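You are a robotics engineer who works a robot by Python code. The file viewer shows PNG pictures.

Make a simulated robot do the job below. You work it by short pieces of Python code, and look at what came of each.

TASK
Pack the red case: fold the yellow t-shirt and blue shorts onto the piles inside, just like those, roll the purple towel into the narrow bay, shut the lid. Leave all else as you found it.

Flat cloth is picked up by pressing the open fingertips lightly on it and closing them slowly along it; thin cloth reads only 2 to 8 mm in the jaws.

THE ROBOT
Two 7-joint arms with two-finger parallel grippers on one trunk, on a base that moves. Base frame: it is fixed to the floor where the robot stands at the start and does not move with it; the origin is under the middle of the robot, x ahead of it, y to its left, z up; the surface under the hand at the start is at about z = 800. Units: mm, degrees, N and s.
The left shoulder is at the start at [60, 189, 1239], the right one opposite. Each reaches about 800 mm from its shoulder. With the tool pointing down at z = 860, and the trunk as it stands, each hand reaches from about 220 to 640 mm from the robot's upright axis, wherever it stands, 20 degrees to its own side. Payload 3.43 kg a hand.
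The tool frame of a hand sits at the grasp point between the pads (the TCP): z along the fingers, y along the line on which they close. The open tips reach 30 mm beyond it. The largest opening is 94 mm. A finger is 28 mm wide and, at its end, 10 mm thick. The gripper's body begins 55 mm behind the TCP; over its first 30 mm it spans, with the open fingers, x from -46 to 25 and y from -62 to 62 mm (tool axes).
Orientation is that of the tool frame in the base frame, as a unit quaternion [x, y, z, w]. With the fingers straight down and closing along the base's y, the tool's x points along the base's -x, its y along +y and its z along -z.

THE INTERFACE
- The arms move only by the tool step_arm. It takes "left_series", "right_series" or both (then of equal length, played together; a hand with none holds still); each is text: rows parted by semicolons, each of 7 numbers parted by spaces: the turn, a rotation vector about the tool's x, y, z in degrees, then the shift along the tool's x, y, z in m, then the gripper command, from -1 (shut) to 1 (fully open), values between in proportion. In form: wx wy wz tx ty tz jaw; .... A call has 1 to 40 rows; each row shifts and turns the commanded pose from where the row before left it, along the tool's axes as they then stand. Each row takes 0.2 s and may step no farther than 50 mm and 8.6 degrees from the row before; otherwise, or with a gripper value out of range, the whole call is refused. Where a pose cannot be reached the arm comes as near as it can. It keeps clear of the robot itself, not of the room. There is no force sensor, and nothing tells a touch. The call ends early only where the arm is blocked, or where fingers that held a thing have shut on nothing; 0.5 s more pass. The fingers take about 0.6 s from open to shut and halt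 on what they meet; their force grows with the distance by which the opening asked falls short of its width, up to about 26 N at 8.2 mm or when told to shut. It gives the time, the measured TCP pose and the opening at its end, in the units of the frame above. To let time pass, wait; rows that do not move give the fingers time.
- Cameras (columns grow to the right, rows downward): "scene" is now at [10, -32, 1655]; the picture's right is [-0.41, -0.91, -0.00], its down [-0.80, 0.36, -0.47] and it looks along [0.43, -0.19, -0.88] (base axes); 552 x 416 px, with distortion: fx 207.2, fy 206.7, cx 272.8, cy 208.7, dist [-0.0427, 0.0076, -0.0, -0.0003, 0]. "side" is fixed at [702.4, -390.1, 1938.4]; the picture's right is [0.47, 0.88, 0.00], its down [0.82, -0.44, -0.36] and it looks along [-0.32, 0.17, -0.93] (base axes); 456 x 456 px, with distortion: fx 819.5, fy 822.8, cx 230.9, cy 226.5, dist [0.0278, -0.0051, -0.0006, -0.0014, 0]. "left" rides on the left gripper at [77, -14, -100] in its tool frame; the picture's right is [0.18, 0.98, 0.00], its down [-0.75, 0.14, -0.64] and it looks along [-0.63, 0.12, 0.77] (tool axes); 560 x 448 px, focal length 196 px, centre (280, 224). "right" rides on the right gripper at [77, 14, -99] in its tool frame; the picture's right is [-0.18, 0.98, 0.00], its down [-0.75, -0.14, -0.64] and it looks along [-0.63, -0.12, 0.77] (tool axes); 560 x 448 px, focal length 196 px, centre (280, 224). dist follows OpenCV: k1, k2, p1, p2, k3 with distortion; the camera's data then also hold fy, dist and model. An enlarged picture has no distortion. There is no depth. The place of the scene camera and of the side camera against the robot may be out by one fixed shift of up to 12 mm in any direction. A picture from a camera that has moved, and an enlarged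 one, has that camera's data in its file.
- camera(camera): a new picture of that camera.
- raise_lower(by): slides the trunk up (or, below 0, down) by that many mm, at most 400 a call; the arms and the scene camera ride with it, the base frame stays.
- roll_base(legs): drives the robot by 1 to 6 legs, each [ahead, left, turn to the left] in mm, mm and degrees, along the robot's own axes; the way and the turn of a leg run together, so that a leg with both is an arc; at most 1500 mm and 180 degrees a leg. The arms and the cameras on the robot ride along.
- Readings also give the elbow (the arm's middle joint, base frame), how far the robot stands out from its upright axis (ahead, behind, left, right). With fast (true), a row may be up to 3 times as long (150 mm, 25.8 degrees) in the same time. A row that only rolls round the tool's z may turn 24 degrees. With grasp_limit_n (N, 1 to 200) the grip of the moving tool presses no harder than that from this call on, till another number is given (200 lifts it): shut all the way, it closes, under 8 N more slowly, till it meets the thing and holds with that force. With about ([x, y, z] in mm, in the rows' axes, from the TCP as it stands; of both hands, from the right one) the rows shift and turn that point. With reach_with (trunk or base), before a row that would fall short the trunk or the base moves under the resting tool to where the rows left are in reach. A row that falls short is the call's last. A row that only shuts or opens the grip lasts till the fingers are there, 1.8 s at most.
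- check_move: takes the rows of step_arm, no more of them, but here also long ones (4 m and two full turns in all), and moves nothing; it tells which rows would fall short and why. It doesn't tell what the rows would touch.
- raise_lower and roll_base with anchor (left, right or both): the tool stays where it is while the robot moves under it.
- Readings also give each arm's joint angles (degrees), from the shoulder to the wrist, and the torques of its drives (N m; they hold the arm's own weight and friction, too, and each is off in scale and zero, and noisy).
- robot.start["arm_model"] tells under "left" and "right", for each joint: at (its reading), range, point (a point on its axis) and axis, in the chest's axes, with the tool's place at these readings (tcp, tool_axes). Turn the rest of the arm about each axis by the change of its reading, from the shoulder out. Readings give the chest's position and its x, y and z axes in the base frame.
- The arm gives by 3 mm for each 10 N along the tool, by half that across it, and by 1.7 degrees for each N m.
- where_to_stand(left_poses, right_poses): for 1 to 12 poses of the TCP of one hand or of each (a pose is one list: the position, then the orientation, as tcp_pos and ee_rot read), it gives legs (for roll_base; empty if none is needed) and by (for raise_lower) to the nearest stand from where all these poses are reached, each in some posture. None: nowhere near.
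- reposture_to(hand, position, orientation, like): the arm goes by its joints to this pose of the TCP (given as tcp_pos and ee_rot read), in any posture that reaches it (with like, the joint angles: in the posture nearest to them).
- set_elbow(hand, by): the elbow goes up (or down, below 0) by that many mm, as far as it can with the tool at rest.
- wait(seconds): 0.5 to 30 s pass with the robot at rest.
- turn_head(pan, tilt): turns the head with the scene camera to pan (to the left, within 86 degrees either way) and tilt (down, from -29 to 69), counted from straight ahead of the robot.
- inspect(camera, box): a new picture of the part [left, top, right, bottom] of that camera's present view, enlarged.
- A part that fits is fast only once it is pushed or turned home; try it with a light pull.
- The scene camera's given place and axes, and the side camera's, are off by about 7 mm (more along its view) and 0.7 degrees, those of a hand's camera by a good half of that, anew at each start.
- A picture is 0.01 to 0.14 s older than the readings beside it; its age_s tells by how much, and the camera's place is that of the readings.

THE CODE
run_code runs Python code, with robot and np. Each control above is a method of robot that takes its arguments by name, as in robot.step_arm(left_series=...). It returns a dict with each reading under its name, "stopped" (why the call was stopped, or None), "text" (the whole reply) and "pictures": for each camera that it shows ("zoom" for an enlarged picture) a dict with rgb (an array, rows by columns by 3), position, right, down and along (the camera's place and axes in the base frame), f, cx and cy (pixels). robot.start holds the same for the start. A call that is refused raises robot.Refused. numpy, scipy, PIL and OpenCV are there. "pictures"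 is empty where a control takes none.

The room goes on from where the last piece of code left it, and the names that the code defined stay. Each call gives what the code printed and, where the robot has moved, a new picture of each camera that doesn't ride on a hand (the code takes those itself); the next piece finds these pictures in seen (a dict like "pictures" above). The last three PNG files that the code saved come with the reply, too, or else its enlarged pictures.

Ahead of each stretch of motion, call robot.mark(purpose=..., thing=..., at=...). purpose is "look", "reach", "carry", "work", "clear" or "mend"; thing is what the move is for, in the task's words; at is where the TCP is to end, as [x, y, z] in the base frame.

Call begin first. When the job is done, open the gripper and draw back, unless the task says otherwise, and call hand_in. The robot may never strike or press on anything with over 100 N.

Request:
begin()

```text
The code runs in /workdir/runs/start0.
t: 0.0
left_tcp_pos: [453.7, -12.3, 1032.3]
left_ee_rot: [0.002, 1.0, 0.003, -0.003]
left_gripper_width: 94.1
left_joint angles: [-27.1, 43.9, 4.2, 95.0, -0.3, 37.3, 27.1]
left_joint torques: [-0.4, -13.62, -9.21, -3.92, 0.02, 0.04, -0.17]
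left_elbow: [284.0, 73.8, 1434.0]
right_tcp_pos: [295.3, -289.0, 1029.9]
right_ee_rot: [-0.004, 1.0, 0.0, 0.002]
right_gripper_width: 94.1
right_joint angles: [23.0, 13.0, 26.7, 128.5, 0.2, 11.5, -23.7]
right_joint torques: [0.64, -8.36, -6.6, -1.86, 0.0, -0.1, -0.05]
right_elbow: [210.9, -253.1, 1494.0]
trunk travel left (down, up): [-811.0, 179.0]
robot x, y, heading: [1.1, 1.7, -0.1]
stands out: [510.0, 230.0, 280.0, 350.0]
chest position: [1.8, -1.2, 1238.4]
chest axes: [[1.0, 0.0, -0.0015], [0.0, 1.0, 0.001], [0.0015, -0.001, 1.0]]
head pan, tilt: [-24.2, 61.8]
at 0 s; pictures: scene, side
```

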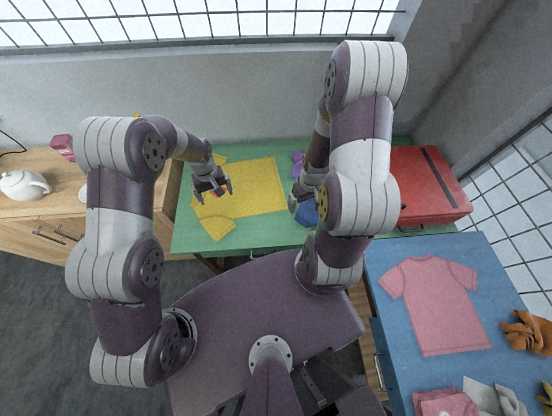

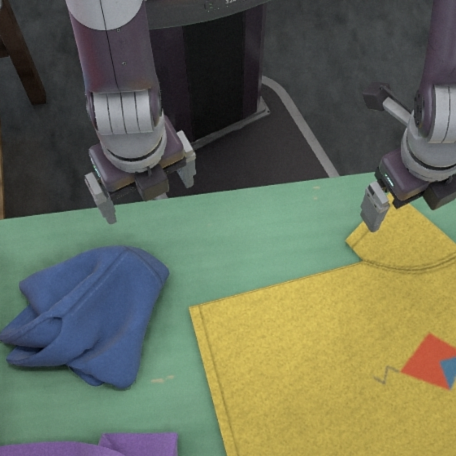

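```python
import numpy as np, cv2
from PIL import Image
print(robot.start.keys())
print(robot.start['arm_model'])
for k,v in robot.start['pictures'].items():
    print(k,{a:(b if a!='rgb' else b.shape) for a,b in v.items()})
def sv(p,name,s=1):
    im=Image.fromarray(p['rgb'] if isinstance(p,dict) else p)
    if s!=1: im=im.resize((int(im.width*s),int(im.height*s)),Image.LANCZOS)
    im.save(name)
r=robot.inspect(camera='scene',box=[160,110,340,270]); z1=r['pictures']['zoom']; sv(z1,'z1.png')
print({a:(b if a!='rgb' else b.shape) for a,b in z1.items()})
r=robot.inspect(camera='scene',box=[360,120,500,250]); z2=r['pictures']['zoom']; sv(z2,'z2.png')
L=robot.camera(camera='left')['pictures']['left'];R=robot.camera(camera='right')['pictures']['right']
sv(np.hstack([L['rgb'],R['rgb']]),'hands.png',1.5)
```

```text
dict_keys(['stopped', 'text', 't', 'left_tcp_pos', 'left_ee_rot', 'left_gripper_width', 'left_joint angles', 'left_joint torques', 'left_elbow', 'right_tcp_pos', 'right_ee_rot', 'right_gripper_width', 'right_joint angles', 'right_joint torques', 'right_elbow', 'trunk travel left (down, up)', 'robot x, y, heading', 'stands out', 'chest position', 'chest axes', 'head pan, tilt', 'pictures', 'arm_model'])
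{'left': {'at': [-27.11, 43.89, 4.16, 95.03, -0.29, 37.3, 27.11], 'range': [[-129.0, 129.0], [-18.0, 155.0], [-26.0, 95.0], [2.0, 147.0], [-164.0, 164.0], [-115.0, 55.0], [-172.0, 172.0]], 'point': [[58.3, 189.9, -99.7], [58.1, 190.0, 0.3], [155.9, 140.0, 114.9], [281.6, 75.7, 195.5], [352.6, 39.3, 147.3], [451.2, -11.2, 0.4], [451.0, -10.8, -69.6]], 'axis': [[-0.0015, 0.001, 1.0], [0.4557, 0.8902, -0.0002], [0.4557, 0.8902, -0.0002], [0.4557, 0.8902, -0.0002], [-0.5359, 0.2745, 0.7984], [0.4593, 0.8883, 0.0029], [0.0029, -0.0048, 1.0]], 'slides': [False, False, False, False, False, False, False], 'tcp': [450.6, -10.2, -204.6], 'tool_axes': [[-1.0, 0.0039, 0.003], [0.0039, 1.0, 0.0048], [-0.0029, 0.0048, -1.0]]}, 'right': {'at': [23.03, 12.98, 26.69, 128.52, 0.17, 11.53, -23.7], 'range': [[-129.0, 129.0], [-18.0, 155.0], [-26.0, 95.0], [2.0, 147.0], [-164.0, 164.0], [-115.0, 55.0], [-172.0, 172.0]], 'point': [[58.3, -187.7, -99.3], [58.1, -187.6, 0.7], [90.7, -201.4, 155.4], [208.4, -251.4, 255.7], [256.1, -271.7, 178.2], [291.0, -286.6, -1.8], [291.4, -286.8, -71.8]], 'axis': [[0.0015, -0.001, -1.0], [0.3911, 0.9203, -0.0003], [0.3911, 0.9203, -0.0003], [0.3911, 0.9203, -0.0003], [0.1897, -0.081, -0.9785], [0.3939, 0.9192, 0.0003], [0.0062, -0.0023, -1.0]], 'slides': [False, False, False, False, False, False, False], 'tcp': [292.3, -287.1, -206.8], 'tool_axes': [[-0.9999, -0.0089, -0.0061], [-0.0089, 1.0, -0.0023], [0.0062, -0.0023, -1.0]]}}
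scene {'position': array([  10.,  -32., 1655.]), 'right': array([-4.098e-01, -9.122e-01, -3.000e-04]), 'down': array([-0.8047,  0.3617, -0.4709]), 'along': array([ 0.4296, -0.1928, -0.8822]), 'f': 207.2, 'cx': 272.8, 'cy': 208.7, 'fy': 206.7, 'dist': array([-0.0427,  0.0076, -0.    , -0.0003,  0.    ]), 'model': 'radial', 'age_s': 0.031, 'rgb': (416, 552, 3)}
right {'position': array([ 218. , -275. , 1129.7]), 'right': array([1.738e-01, 9.848e-01, 1.000e-04]), 'down': array([ 0.7523, -0.1328,  0.6453]), 'along': array([ 0.6356, -0.1122, -0.7639]), 'f': 196.0, 'cx': 280.0, 'cy': 224.0, 'age_s': 0.029, 'rgb': (448, 560, 3)}
left {'position': array([ 376.4,  -27.5, 1131.3]), 'right': array([-0.1818,  0.9833,  0.007 ]), 'down': array([0.7568, 0.1353, 0.6394]), 'along': array([ 0.6278,  0.1216, -0.7688]), 'f': 196.0, 'cx': 280.0, 'cy': 224.0, 'age_s': 0.036, 'rgb': (448, 560, 3)}
side {'position': array([ 702.4, -390.1, 1938.4]), 'right': array([0.4669, 0.8843, 0.    ]), 'down': array([ 0.8247, -0.4355, -0.3609]), 'along': array([-0.3191,  0.1685, -0.9326]), 'f': 819.5, 'cx': 230.9, 'cy': 226.5, 'fy': 822.8, 'dist': array([ 0.0278, -0.0051, -0.0006, -0.0014,  0.    ]), 'model': 'radial', 'age_s': 0.028, 'rgb': (456, 456, 3)}
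{'position': array([  10.,  -32., 1655.]), 'right': array([-4.098e-01, -9.122e-01, -3.000e-04]), 'down': array([-0.8047,  0.3617, -0.4709]), 'along': array([ 0.4296, -0.1928, -0.8822]), 'f': 528.8, 'cx': 335.9, 'cy': 257.8, 'age_s': 0.031, 'rgb': (417, 552, 3)}
at 0 s; pictures: z1.png, z2.png, hands.png
```

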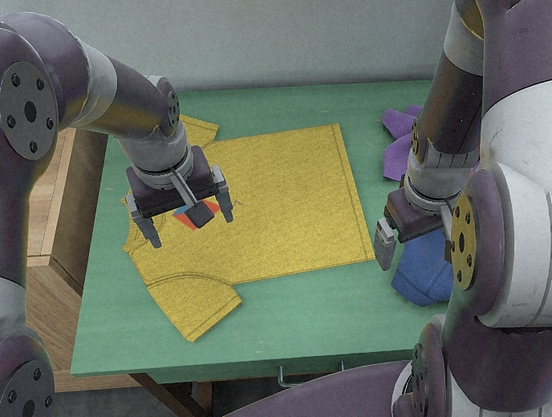

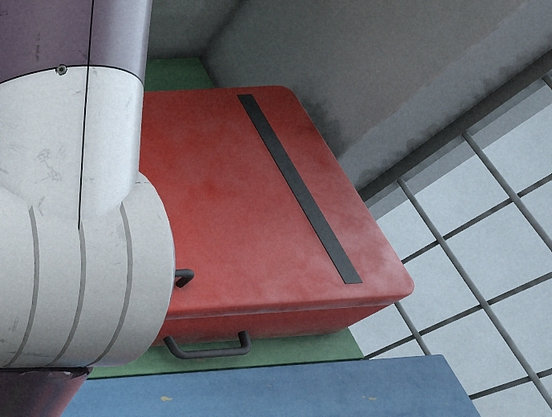

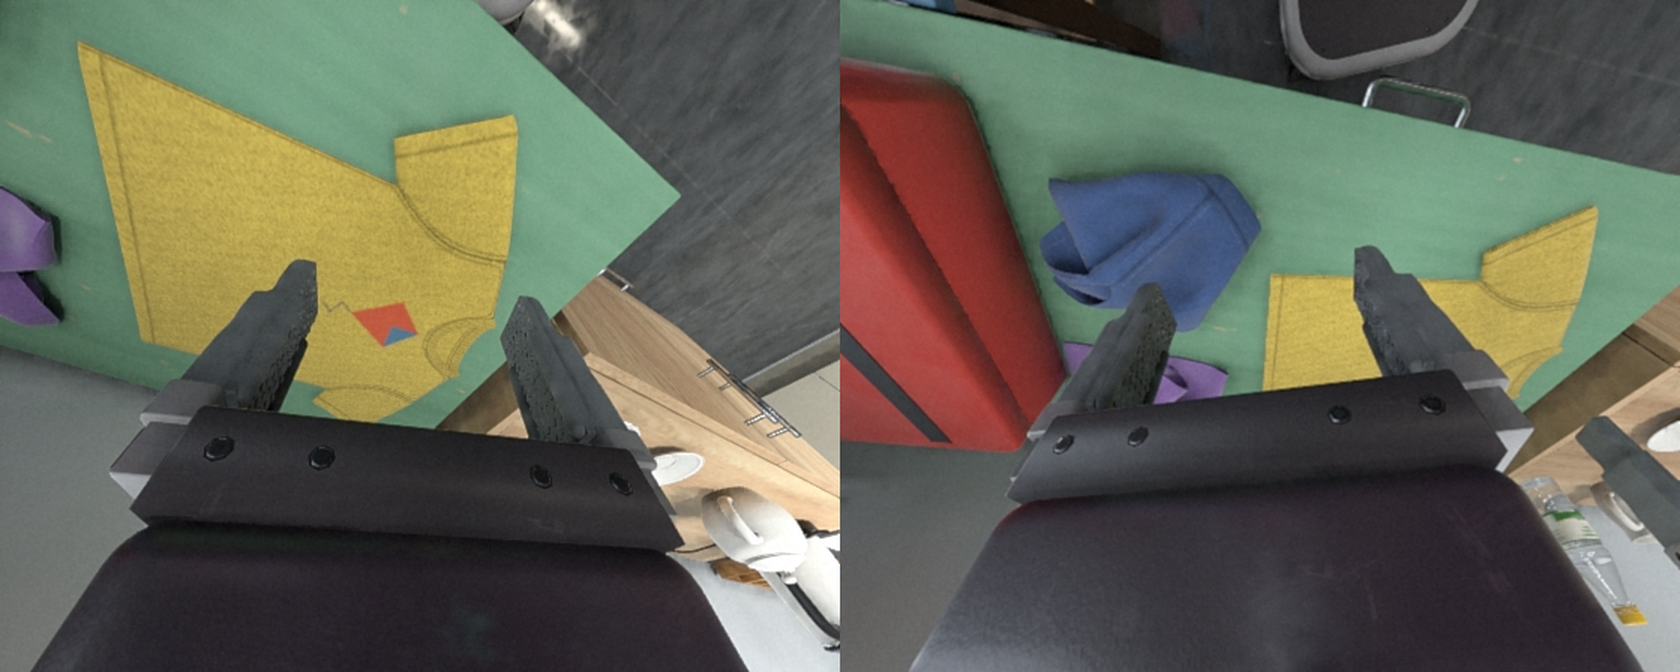

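```python
from scipy.spatial.transform import Rotation as Rot
def proj(p,P):
    P=np.asarray(P,float); d=P-p['position']
    z=d@p['along']; x=d@p['right']/z; y=d@p['down']/z
    if 'dist' in p:
        k1,k2,p1,p2,k3=p['dist']; r2=x*x+y*y; g=1+k1*r2+k2*r2**2+k3*r2**3
        x,y=x*g+2*p1*x*y+p2*(r2+2*x*x), y*g+p1*(r2+2*y*y)+2*p2*x*y
    u=p['f']*x+p['cx']; v=p.get('fy',p['f'])*y+p['cy']
    u=np.where(z>1,u,-1e4)
    return np.stack([u,v],-1)
def ray(p,u,v):
    if 'dist' in p:
        K=np.array([[p['f'],0,p['cx']],[0,p.get('fy',p['f']),p['cy']],[0,0,1]])
        x,y=cv2.undistortPoints(np.array([[[u,v]]],float),K,np.array(p['dist'],float))[0,0]
    else: x,y=(u-p['cx'])/p['f'],(v-p['cy'])/p['f']
    d=p['along']+x*p['right']+y*p['down']; return d/np.linalg.norm(d)
def onz(p,u,v,z=800):
    d=ray(p,u,v); return p['position']+d*(z-p['position'][2])/d[2]
def tri(*obs):
    A=np.zeros((3,3));b=np.zeros(3)
    for p,u,v in obs:
        d=ray(p,u,v);M=np.eye(3)-np.outer(d,d);A+=M;b+=M@p['position']
    X=np.linalg.solve(A,b)
    return X,[round(float(np.linalg.norm(np.cross(X-p['position'],ray(p,u,v)))),1) for p,u,v in obs]
def topmap(p,x0,x1,y0,y1,z=800,s=1.0,grid=100,name=None):
    # up=+x, left=+y
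    xs=np.arange(x1,x0,-1/s); ys=np.arange(y1,y0,-1/s)
    X,Y=np.meshgrid(xs,ys,indexing='ij'); P=np.stack([X,Y,np.full_like(X,z)],-1)
    uv=proj(p,P).astype(np.float32)
    im=cv2.remap(p['rgb'],uv[...,0],uv[...,1],cv2.INTER_CUBIC).copy()
    if grid:
        for x in range(int(np.ceil(x0/grid))*grid,int(x1)+1,grid):
            r=int((x1-x)*s); cv2.line(im,(0,r),(im.shape[1],r),(255,255,255),1); cv2.putText(im,str(x),(2,r-2),0,0.4,(255,255,255),1)
        for y in range(int(np.ceil(y0/grid))*grid,int(y1)+1,grid):
            c=int((y1-y)*s); cv2.line(im,(c,0),(c,im.shape[0]),(255,255,255),1); cv2.putText(im,str(y),(c+2,12),0,0.4,(255,255,255),1)
    if name: Image.fromarray(im).save(name)
    return im
S=robot.start['pictures']
_=topmap(S['scene'],-700,1100,-1500,600,s=0.6,name='a.png')
_=topmap(S['side'],0,800,-800,300,s=1,name='b.png')
_=topmap(R,-100,800,-900,300,s=1,name='c.png')
```

```text
at 0 s; pictures: a.png, b.png, c.png
```

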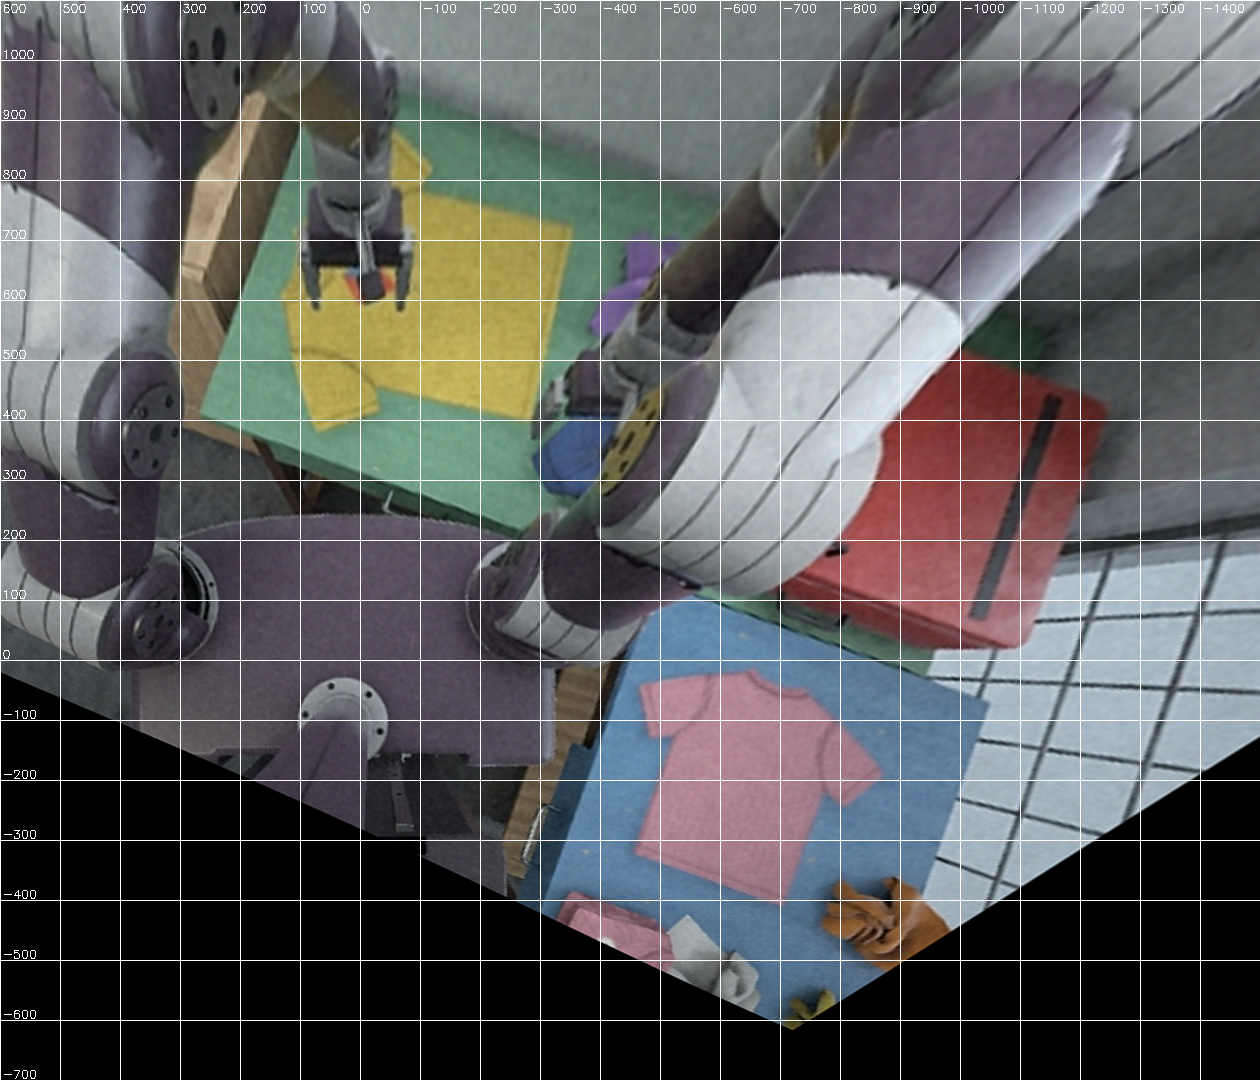

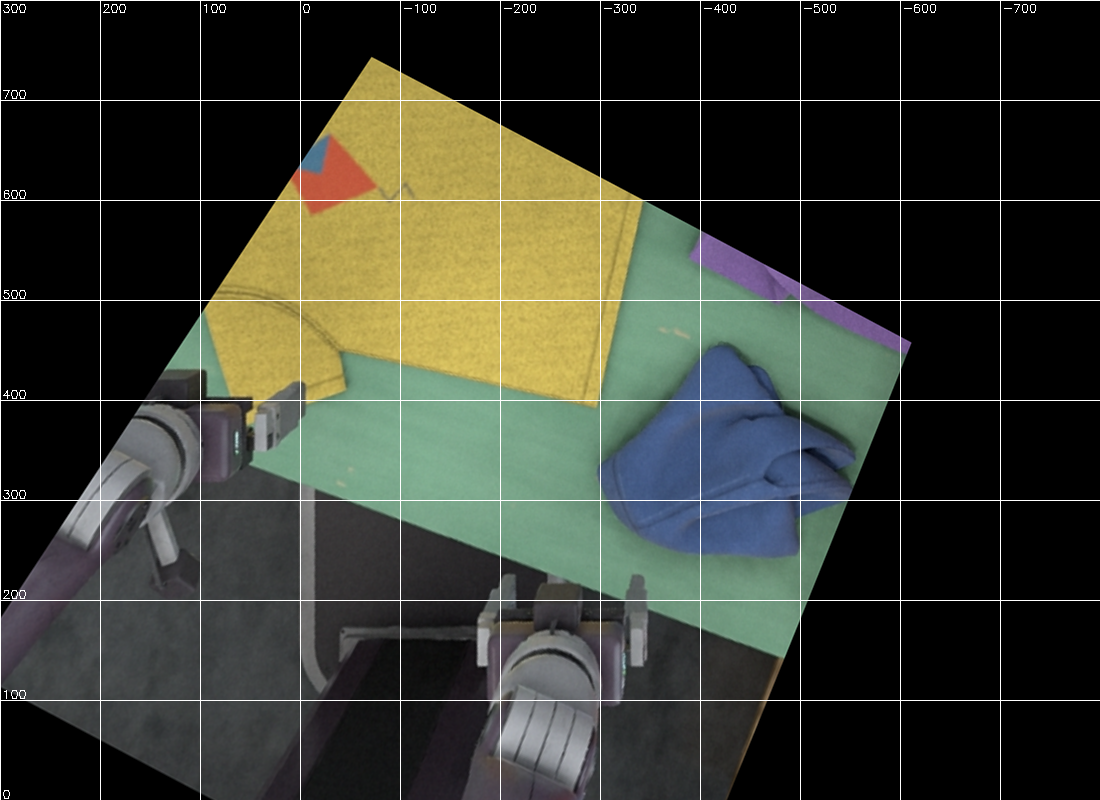

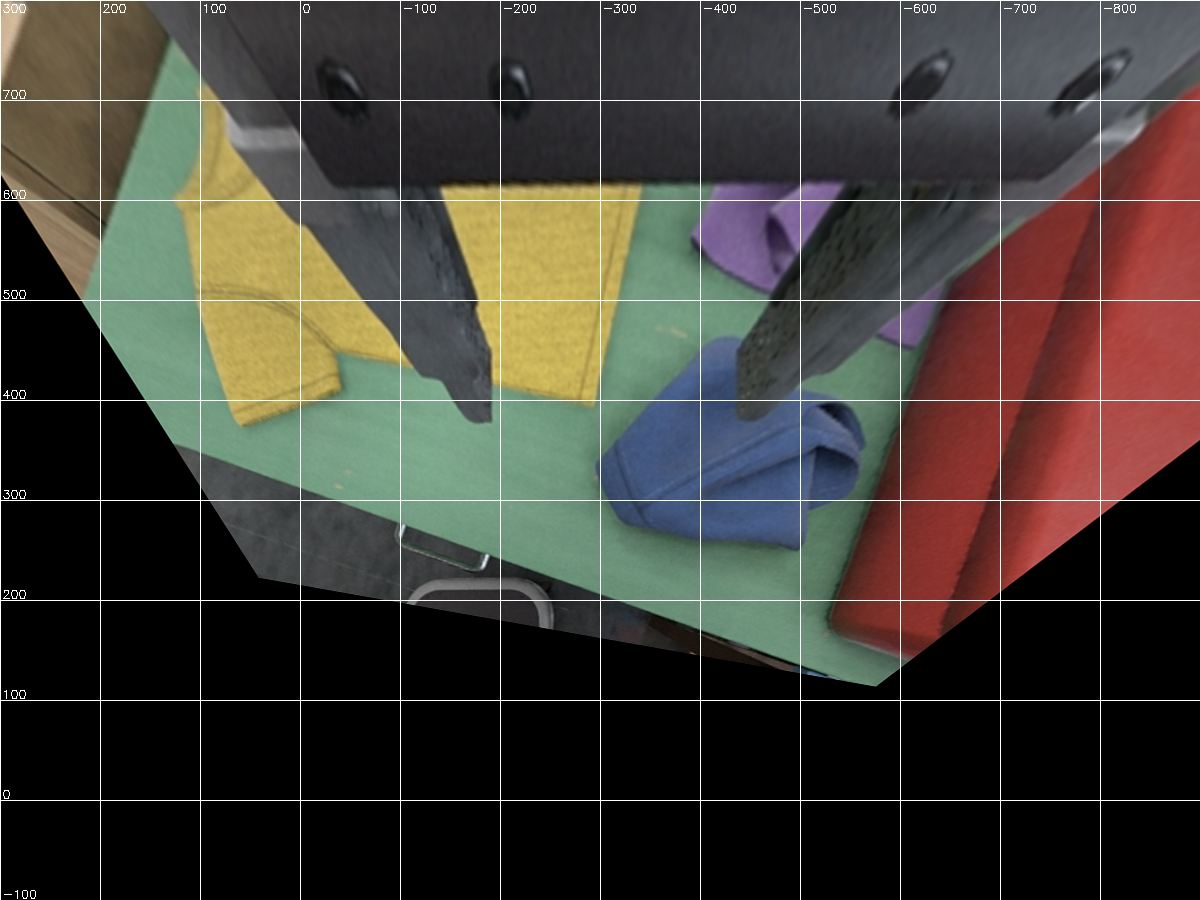

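```python
TH=np.radians(-20.0)
U=np.array([np.cos(TH),np.sin(TH),0]);V=np.array([-np.sin(TH),np.cos(TH),0]);Z=np.array([0,0,1.])
TM=np.stack([U,V,Z],1)
def W(u,v=None,z=None):
    p=np.array(u,float) if v is None else np.array([u,v,z],float)
    return p@TM.T
def T(p): return np.asarray(p,float)@TM
def tmap(p,u0,u1,v0,v1,z=800,s=1.0,grid=100,name=None):
    xs=np.arange(u1,u0,-1/s); ys=np.arange(v1,v0,-1/s)
    X,Y=np.meshgrid(xs,ys,indexing='ij'); P=np.stack([X,Y,np.full_like(X,z)],-1)@TM.T
    uv=proj(p,P).astype(np.float32)
    im=cv2.remap(p['rgb'],uv[...,0],uv[...,1],cv2.INTER_CUBIC).copy()
    if grid:
        ov=im.copy()
        for x in range(int(np.ceil(u0/grid))*grid,int(u1)+1,grid):
            r=int((u1-x)*s); cv2.line(ov,(0,r),(im.shape[1],r),(255,255,255),1)
        for y in range(int(np.ceil(v0/grid))*grid,int(v1)+1,grid):
            c=int((v1-y)*s); cv2.line(ov,(c,0),(c,im.shape[0]),(255,255,255),1)
        im=cv2.addWeighted(im,0.65,ov,0.35,0)
        for x in range(int(np.ceil(u0/grid))*grid,int(u1)+1,grid):
            r=int((u1-x)*s); cv2.putText(im,str(x),(2,r-2),0,0.45,(255,255,255),1)
        for y in range(int(np.ceil(v0/grid))*grid,int(v1)+1,grid):
            c=int((v1-y)*s); cv2.putText(im,str(y),(c+2,12),0,0.45,(255,255,255),1)
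    if name: Image.fromarray(im).save(name)
    return im
def zoom(cam,box): return robot.inspect(camera=cam,box=[int(b) for b in box])['pictures']['zoom']
def cam(c): return robot.camera(camera=c)['pictures'][c]
_=tmap(S['scene'],-400,1100,-1100,600,s=0.7,name='a.png')
z=zoom('scene',[380,185,460,245]); sv(z,'b.png',1.5); zh=z
z=zoom('scene',[330,220,552,416]); sv(z,'c.png',1.5)
```

```text
at 0 s; pictures: a.png, b.png, c.png
```

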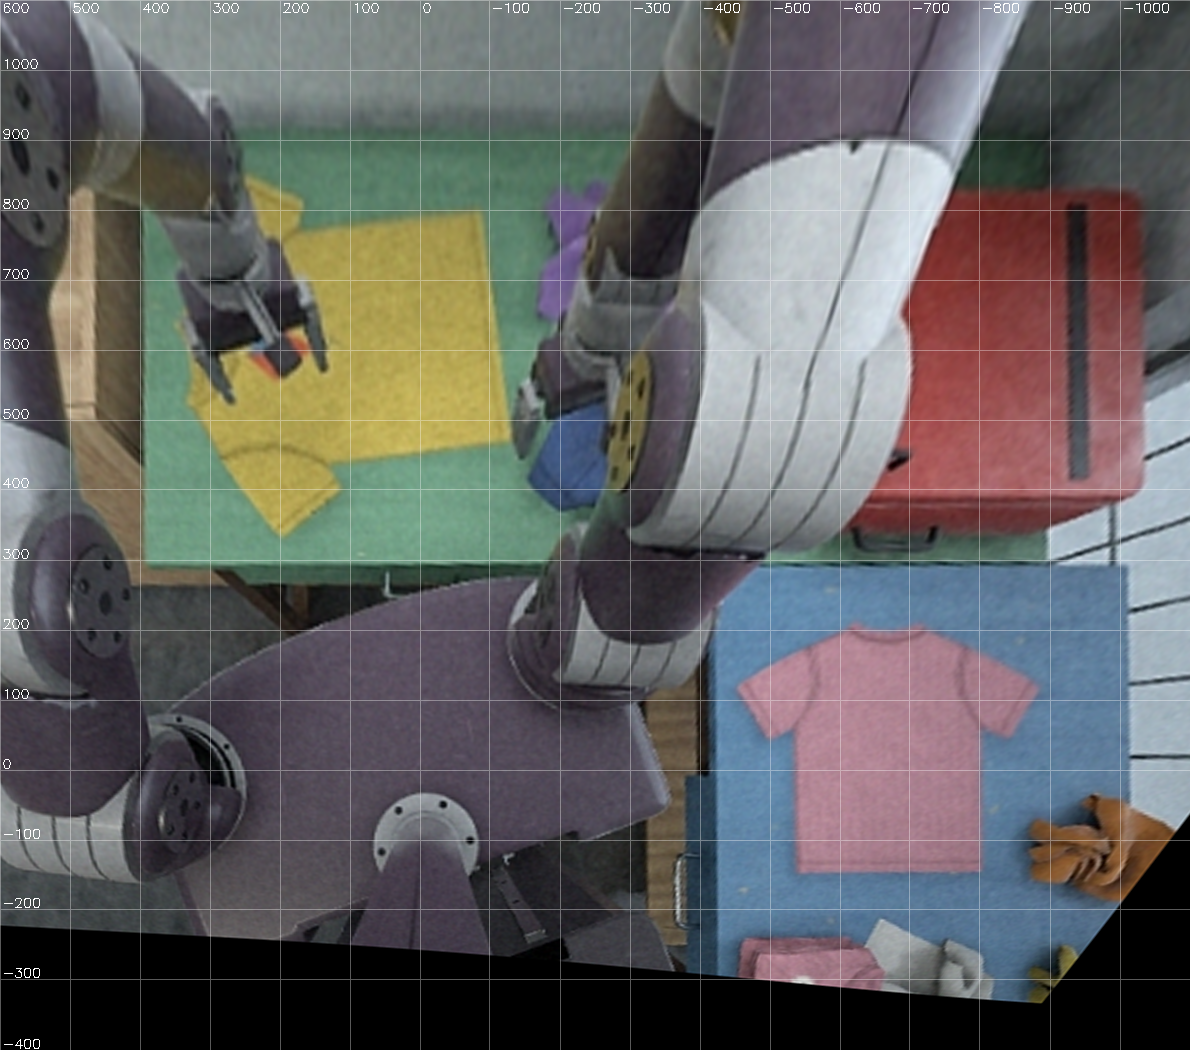

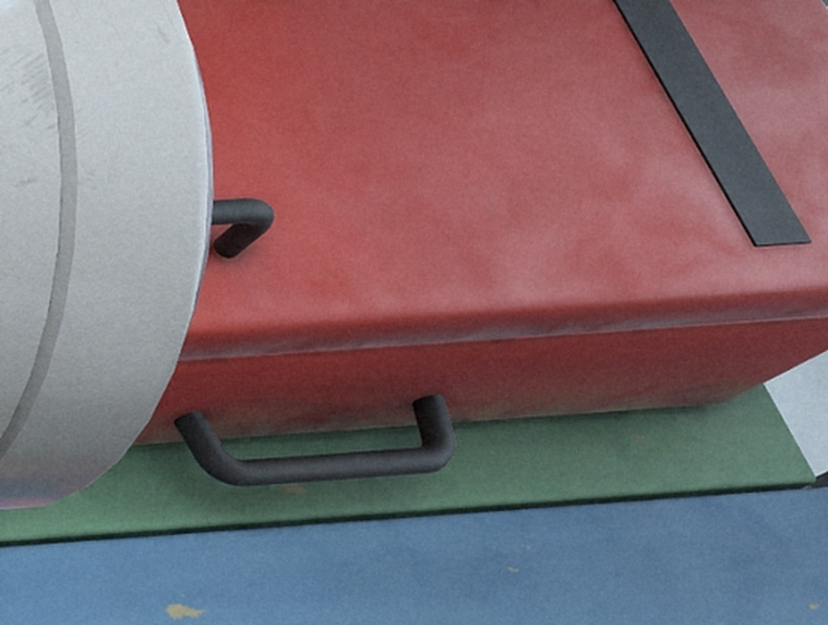

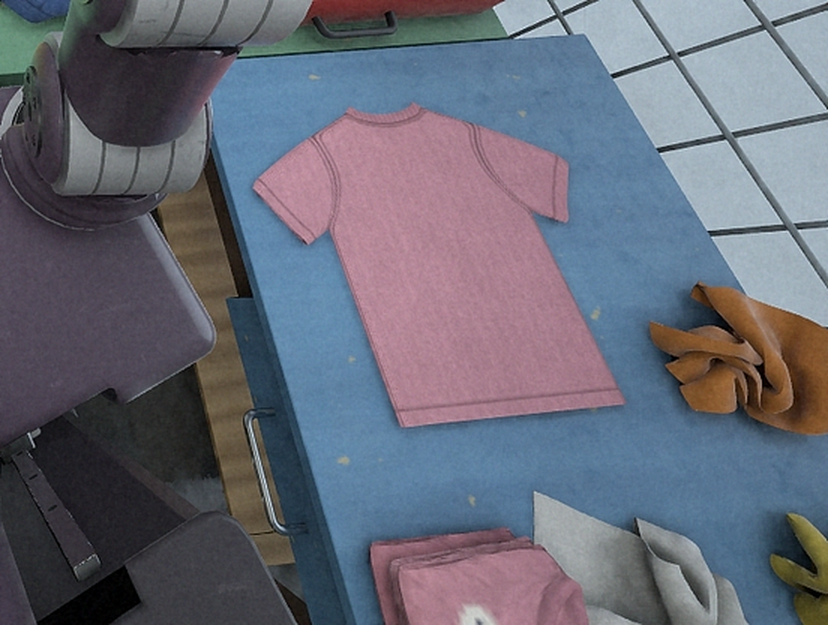

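```python
z=zoom('side',[120,0,380,260]); sv(z,'a.png',2); zs=z
z=zoom('right',[100,0,480,150]); sv(z,'b.png',2); zr=z
z=zoom('side',[0,230,226,456]); sv(z,'c.png',2)
print(zs['rgb'].shape,zr['rgb'].shape)
```

```text
(456, 456, 3) (448, 560, 3)
at 0 s; pictures: a.png, b.png, c.png
```

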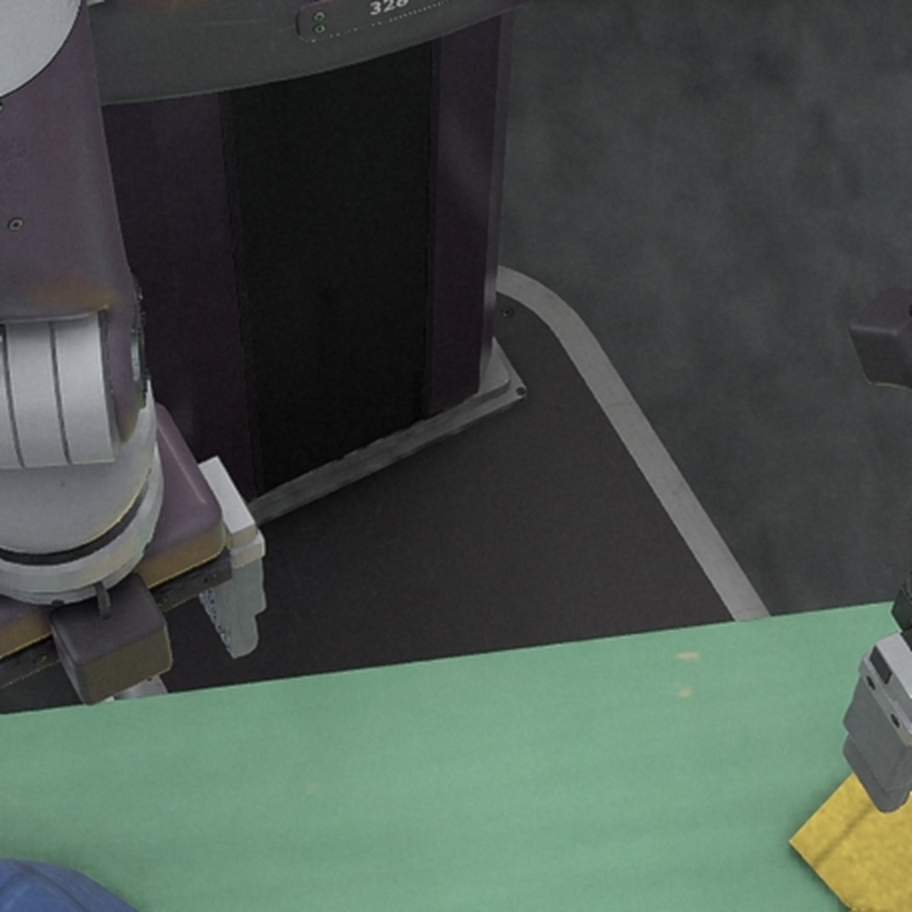

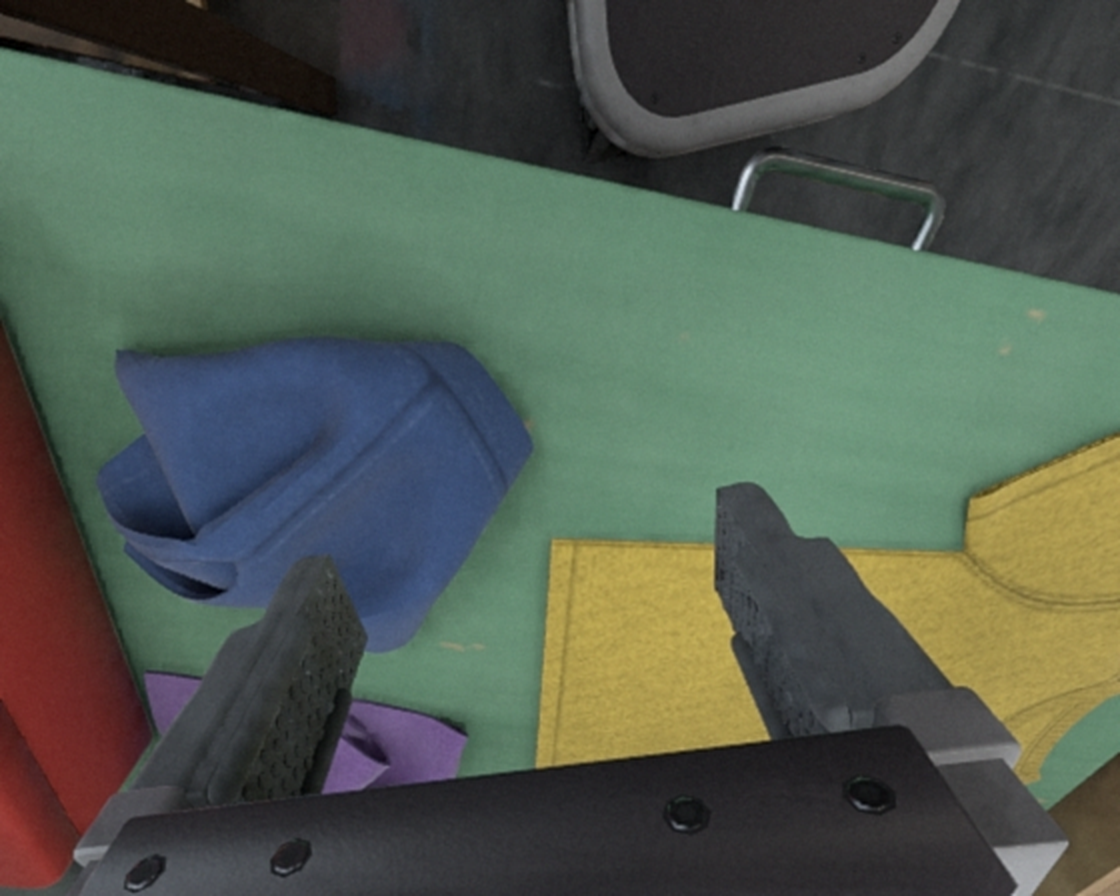

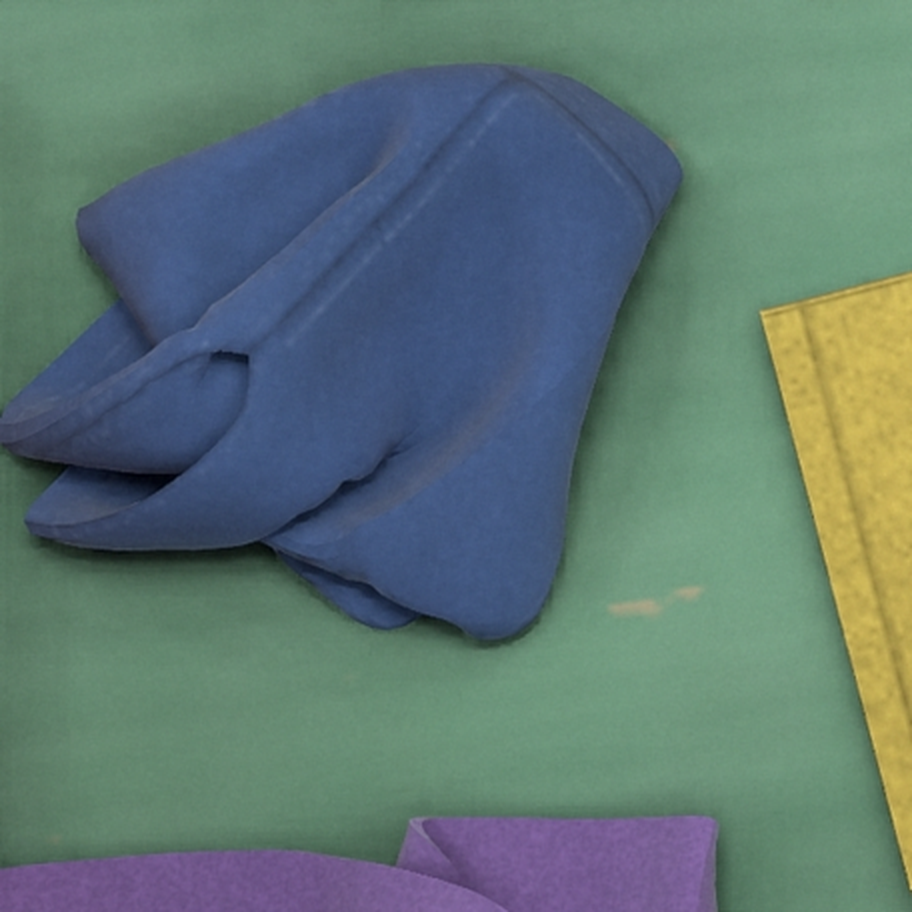

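```python
z=zoom('scene',[150,220,290,320]); sv(z,'a.png',1.6); za=z
z=zoom('right',[0,0,240,110]); sv(z,'b.png',1.8); zb=z
z=zoom('scene',[300,250,450,416]); sv(z,'c.png',1.6); zc=z
```

```text
at 0 s; pictures: a.png, b.png, c.png
```

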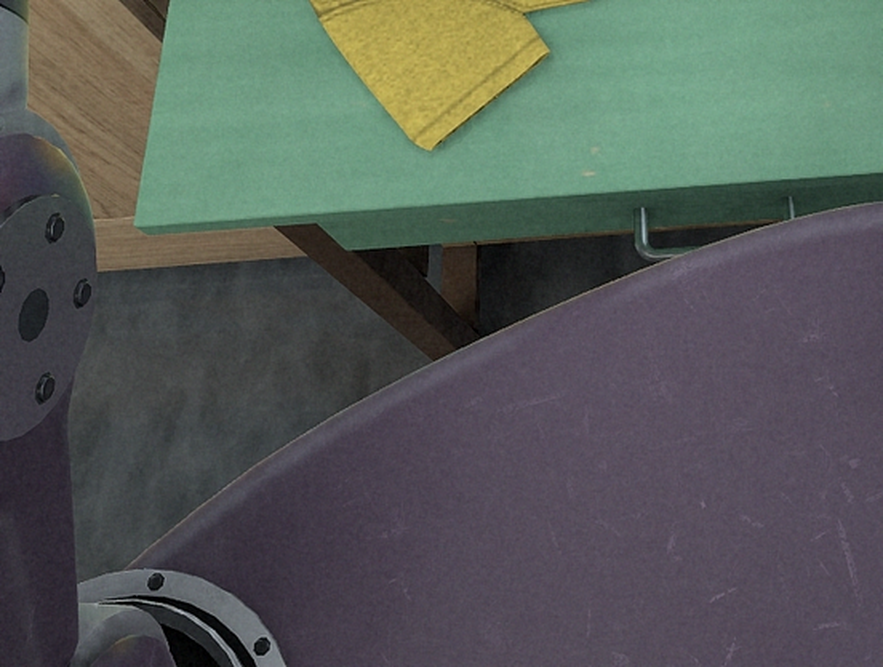

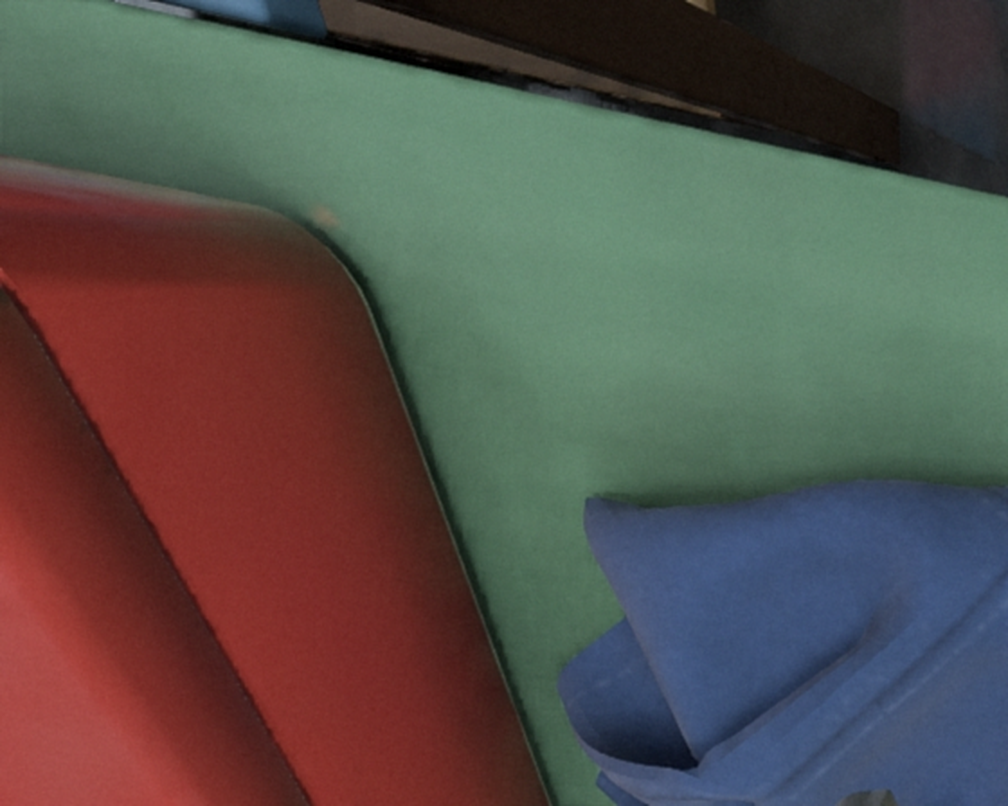

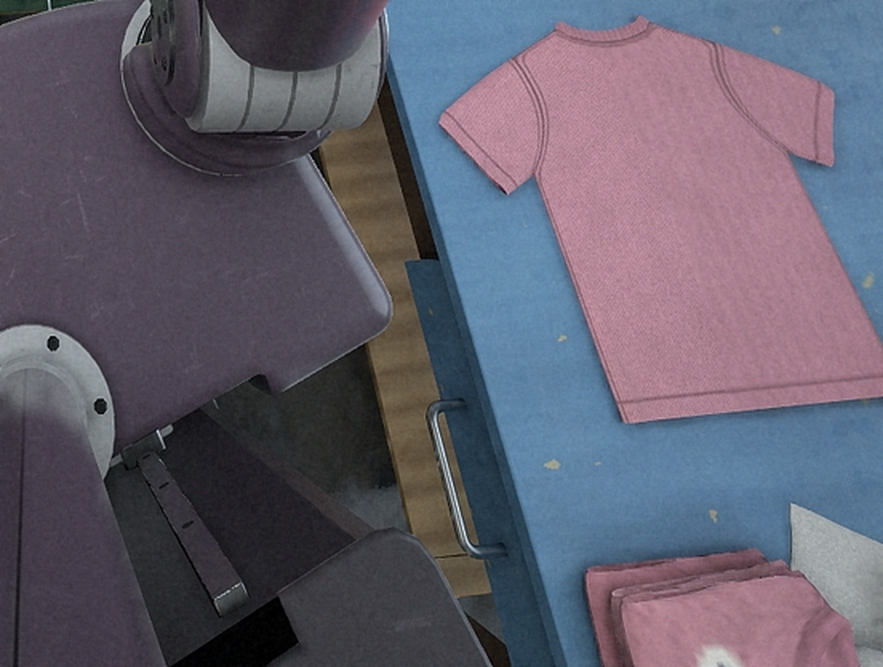

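```python
from scipy.optimize import least_squares
AM=robot.start['arm_model']
def fk(h,q,full=False):
    m=AM[h]; Rm=np.eye(3); t=np.zeros(3); pts=[]
    for i in range(7):
        p=np.array(m['point'][i]);a=np.array(m['axis'][i]);a=a/np.linalg.norm(a)
        pts.append(Rm@p+t)
        Ri=Rot.from_rotvec(a*np.radians(q[i]-m['at'][i])).as_matrix()
        t=Rm@(p-Ri@p)+t; Rm=Rm@Ri
    P=Rm@np.array(m['tcp'])+t; Ro=Rm@np.array(m['tool_axes']).T
    return (P,Ro,np.array(pts)) if full else (P,Ro)
for h in ['left','right']:
    print(fk(h,AM[h]['at']))
    print(np.round(fk(h,[0]*7,True)[2]), np.round(fk(h,[0]*7)[0]),np.round(fk(h,[0]*7)[1],2))
print(Rot.from_quat(robot.start['right_ee_rot']).as_matrix())
r=robot.check_move(right_series="0 0 0 -0.2 0 0 1"); print(r['text'])
import inspect as _i
print([m for m in dir(robot) if not m.startswith('_')])
```

```text
(array([ 450.6,  -10.2, -204.6]), array([[-1.    ,  0.0039, -0.0029],
       [ 0.0039,  1.    ,  0.0048],
       [ 0.003 ,  0.0048, -1.    ]]))
[[  58.  190. -100.]
 [  58.  190.    0.]
 [  58.  190.  159.]
 [  92.  190.  318.]
 [  58.  190.  404.]
 [  57.  191.  588.]
 [  57.  191.  658.]] [ 57. 191. 793.] [[ 1.  0. -0.]
 [-0.  1.  0.]
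 [ 0. -0.  1.]]
(array([ 292.3, -287.1, -206.8]), array([[-0.9999, -0.0089,  0.0062],
       [-0.0089,  1.    , -0.0023],
       [-0.0061, -0.0023, -1.    ]]))
[[  58. -188.  -99.]
 [  58. -188.    1.]
 [  58. -187.  159.]
 [  92. -187.  318.]
 [  57. -187.  405.]
 [  57. -187.  589.]
 [  57. -187.  659.]] [  57. -187.  794.] [[ 1. -0. -0.]
 [ 0.  1.  0.]
 [ 0. -0.  1.]]
[[-9.99960001e-01 -7.99984000e-03  3.99992000e-03]
 [-7.99984000e-03  9.99968001e-01  1.59996800e-05]
 [-3.99992000e-03 -1.59996800e-05 -9.99992000e-01]]
every row is in reach
['Refused', 'start']
at 0 s; pictures: scene, side
```

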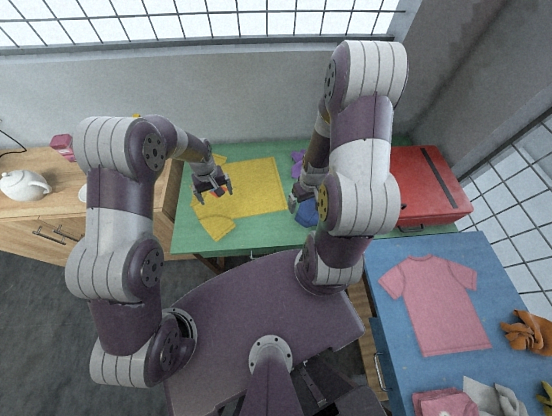

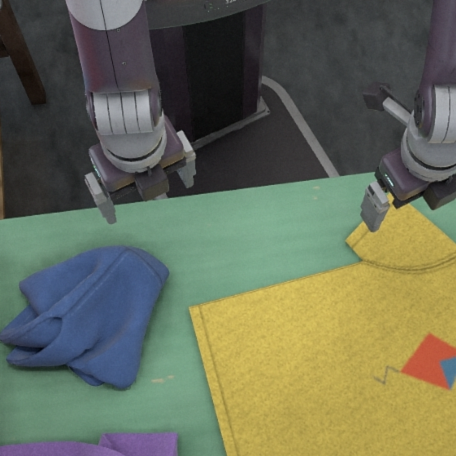

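```python
np.set_printoptions(precision=1,suppress=True)
print('leg foot',T(onz(zb,900/1.8,112/1.8,0)),T(onz(zb,900/1.8,165/1.8,0)))
print('blue corner',T(onz(zb,325/1.8,35/1.8,780)))
for zz in (100,200,300,400):
    print(zz,'shelf',T(onz(zc,320/1.6,150/1.6,zz)),T(onz(zc,440/1.6,598/1.6,zz)))
for zz in (200,250,300):
    print(zz,'base side cam left',onz(zs,770/2,615/2,zz),onz(zs,575/2,310/2,zz),'right rim',onz(zs,130/2,695/2,zz),'col',onz(zs,478/2,392/2,zz))
    print(zz,'base right cam',[onz(zr,a/2,b/2,zz) for a,b in [(570,20),(585,100),(650,157),(870,105),(955,5)]])
print('left leg',[T(onz(za,a/1.6,b/1.6,zz)) for a,b,zz in [(275,226,760),(320,224,760),(478,300,200),(442,290,200)]])
```

```text
leg foot [ 247.9 -464.8    0. ] [ 286.3 -466.3    0. ]
blue corner [ 295.8 -433.4  780. ]
100 shelf [ 160.6 -564.9  100. ] [-471.1 -591.4  100. ]
200 shelf [ 151.6 -530.3  200. ] [-439.5 -555.1  200. ]
300 shelf [ 142.6 -495.7  300. ] [-407.9 -518.8  300. ]
400 shelf [ 133.5 -461.1  400. ] [-376.3 -482.4  400. ]
200 base side cam left [114.4 206.8 200. ] [-148.9  205.5  200. ] right rim [ -32.1 -194.3  200. ] col [-123.6  115.4  200. ]
200 base right cam [array([ 100.9, -210.8,  200. ]), array([ 166. , -201.8,  200. ]), array([ 229.3, -129.8,  200. ]), array([227.8, 124.1, 200. ]), array([162. , 198.6, 200. ])]
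250 base side cam left [131.3 189.6 250. ] [-124.4  188.4  250. ] right rim [ -11.  -199.9  250. ] col [-99.9 100.8 250. ]
250 base right cam [array([ 107.2, -214.2,  250. ]), array([ 168.8, -205.8,  250. ]), array([ 228.7, -137.6,  250. ]), array([227.3, 102.6, 250. ]), array([165. , 173.2, 250. ])]
300 base side cam left [148.2 172.4 300. ] [-99.9 171.3 300. ] right rim [  10.1 -205.6  300. ] col [-76.1  86.3 300. ]
300 base right cam [array([ 113.5, -217.7,  300. ]), array([ 171.6, -209.7,  300. ]), array([ 228.1, -145.4,  300. ]), array([226.8,  81.1, 300. ]), array([168. , 147.7, 300. ])]
left leg [array([297.8, 310.6, 760. ]), array([296.9, 278.8, 760. ]), array([369.3, 284.3, 200. ]), array([383.5, 325.2, 200. ])]
at 0 s; pictures: none, as the robot has not moved
```

```python
def toolR(zdir,ydir):
    z=np.array(zdir,float);z/=np.linalg.norm(z);y=np.array(ydir,float);y=y-z*(y@z);y/=np.linalg.norm(y)
    return np.stack([np.cross(y,z),y,z],1)
def Rz(d): return Rot.from_euler('z',d,degrees=True).as_matrix()
def Rax(a,d): a=np.array(a,float); return Rot.from_rotvec(a/np.linalg.norm(a)*np.radians(d)).as_matrix()
def ik(h,P,Rt,stand,q0=None,cz=1238.4):
    # P,Rt in table frame; stand=(u,v,heading rel. table)
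    Rb=Rz(stand[2]); Pl=Rb.T@(np.array(P,float)-np.array([stand[0],stand[1],cz])); Rl=Rb.T@Rt
    rg=np.array(AM[h]['range']); q0=np.clip(np.array(AM[h]['at'] if q0 is None else q0,float),rg[:,0]+2.1,rg[:,1]-2.1)
    def f(q):
        p,r=fk(h,q); return np.r_[p-Pl,Rot.from_matrix(r@Rl.T).as_rotvec()*200,(q-q0)*0.01]
    s=least_squares(f,q0,bounds=(rg[:,0]+2,rg[:,1]-2),max_nfev=60)
    return s.x,np.linalg.norm(s.fun[:6])
def lidpose(th,P0,R0,H):
    Rh=Rax([0,1,0],th); return H+Rh@(P0-H),Rh@R0
H=np.array([700,-510,895.])
for stand in [(200,-140,-45),(240,-140,-45),(240,-150,-60)]:
  for lean in (40,60):
    print(stand,lean)
    R0=toolR([0,-np.sin(np.radians(lean)),-np.cos(np.radians(lean))],[1,0,0]); P0=np.array([375,-510,960.])
    for flip in (0,1):
        q=None;out=[]
        for th in (0,25,50,75,90,105):
            P,Rt=lidpose(th,P0,R0@Rz(180*flip),H); q,e=ik('left',P,Rt,stand,q); out.append(round(e))
            if th==0:qs=q
        print('  flip',flip,'tool x',(R0@Rz(180*flip))[:,0],out,qs,q)
```

```text
(200, -140, -45) 40
  flip 0 tool x [ 0.   0.8 -0.6] [0, 0, 0, 0, 32, 86] [-45.1  43.2  24.7 106.2   0.1 -34.    0. ] [ 18.2  93.4 -12.3  29.2 -82.1 -97.8 170. ]
  flip 1 tool x [ 0.  -0.8  0.6] [8, 0, 32, 123, 167, 195] [-43.5   6.7  93.   50.3 162.    9.5  16.6] [  9.8  49.3  55.6   4.   98.1  53.  170. ]
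(200, -140, -45) 60
  flip 0 tool x [ 0.   0.5 -0.9] [0, 0, 0, 0, 0, 37] [-45.1  46.   36.8 102.6   0.1 -65.2   0. ] [ 18.3  91.1 -12.3  32.6 -81.5 -87.9 170. ]
  flip 1 tool x [ 0.  -0.5  0.9] [25, 0, 15, 80, 110, 129] [-38.7  13.6  93.   56.4 162.   42.6  10. ] [ 11.4  47.6  58.3   4.  100.   53.  170. ]
(240, -140, -45) 40
  flip 0 tool x [ 0.   0.8 -0.6] [0, 0, 0, 0, 8, 61] [-52.   44.2  23.1 106.6   8.  -33.8  -1.3] [  16.3   93.4  -12.3   29.7  -82.9 -101.   170. ]
  flip 1 tool x [ 0.  -0.8  0.6] [0, 0, 22, 114, 159, 189] [-52.   13.1  80.1  63.   16.  -16.4 170. ] [  7.8  38.1  68.6   4.   97.1  53.  170. ]
(240, -140, -45) 60
  flip 0 tool x [ 0.   0.5 -0.9] [0, 0, 0, 0, 0, 13] [-53.1  46.8  35.3 103.    7.7 -65.    0.8] [ 16.7  90.4 -12.3  34.5 -82.6 -91.2 170. ]
  flip 1 tool x [ 0.  -0.5  0.9] [39, 0, 5, 72, 102, 123] [-43.3  13.3  93.   55.7 162.   40.8  12.7] [  9.4  36.6  71.1   4.   99.5  53.  170. ]
(240, -150, -60) 40
  flip 0 tool x [ 0.   0.8 -0.6] [0, 0, 0, 0, 0, 31] [-42.1  38.7  29.8 114.8  11.4 -43.1   1. ] [  35.    93.   -12.3   31.2  -86.2 -110.4  170. ]
  flip 1 tool x [ 0.  -0.8  0.6] [0, 0, 24, 119, 166, 203] [-42.2   1.   89.1  71.8  20.8 -22.4 170. ] [ 26.9  52.3 -12.   92.5  88.3  53.  148.2]
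(240, -150, -60) 60
  flip 0 tool x [ 0.   0.5 -0.9] [0, 0, 0, 0, 0, 0] [-44.5  42.3  43.6 108.5  13.  -73.8   3.7] [ 36.1  77.6  -5.4  51.9 -86.8 -98.4 159.6]
  flip 1 tool x [ 0.  -0.5  0.9] [49, 0, 17, 82, 115, 136] [-28.6   7.7  93.   72.3 162.   51.9  10.3] [ 27.6  17.   92.7   4.   97.8  53.  169.2]
at 0 s; pictures: none, as the robot has not moved
```

```python
def onplaneT(p,u,v,axis,val):
    o=T(p['position']);d=T(ray(p,u,v));return o+d*(val-o[axis])/d[axis]
print('bottom front edge',[T(onz(zh,a/1.5,b/1.5,800)) for a,b in [(150,443),(480,420),(720,403)]])
for uu in (335,340,345):
    print(uu,'seam',[onplaneT(zh,a/1.5,b/1.5,0,uu) for a,b in [(190,361),(500,338),(820,318)]],'top',onplaneT(zh,500/1.5,308/1.5,0,uu+8))
for zz in (915,925,935):
    b=T(onz(zh,226/1.5,249/1.5,zz)); print(zz,'post foot',b,'top',onplaneT(zh,262/1.5,210/1.5,0,b[0]),onplaneT(zh,215/1.5,212/1.5,0,b[0]))
    print('  corners',[T(onz(z2,a,b,zz)) for a,b in [(288,86),(414,290),(150,91)]])
print([T(onz(R,a,b,800)) for a,b in [(83,60),(150,232)]])
```

```text
bottom front edge [array([ 334.9, -602.1,  800. ]), array([ 334.9, -757.7,  800. ]), array([ 335.1, -872. ,  800. ])]
335 seam [array([ 335. , -568.5,  894. ]), array([ 335. , -699.9,  896. ]), array([ 335. , -839.9,  894.1])] top [ 343.  -694.4  908.9]
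340 seam [array([ 340. , -577.1,  881.9]), array([ 340. , -710.6,  884. ]), array([ 340. , -852.8,  882. ])] top [ 348.  -704.8  897.4]
345 seam [array([ 345. , -585.7,  869.8]), array([ 345. , -721.3,  871.9]), array([ 345. , -865.7,  869.9])] top [ 353.  -715.1  885.8]
915 post foot [ 375.4 -587.1  915. ] top [ 375.4 -582.5  948.9] [ 375.4 -562.6  949.9]
  corners [array([ 713.6, -893.7,  915. ]), array([ 345.2, -893.5,  915. ]), array([ 719.2, -670.4,  915. ])]
925 post foot [ 370.6 -579.6  925. ] top [ 370.6 -575.   958.4] [ 370.6 -555.3  959.4]
  corners [array([ 704.2, -882. ,  925. ]), array([ 340.8, -881.8,  925. ]), array([ 709.7, -661.7,  925. ])]
935 post foot [ 365.8 -572.   935. ] top [ 365.8 -567.5  968. ] [ 365.8 -548.1  968.9]
  corners [array([ 694.8, -870.3,  935. ]), array([ 336.4, -870.1,  935. ]), array([ 700.3, -653. ,  935. ])]
[array([ 344.6, -433.9,  800. ]), array([ 648.2, -423.4,  800. ])]
at 0 s; pictures: none, as the robot has not moved
```

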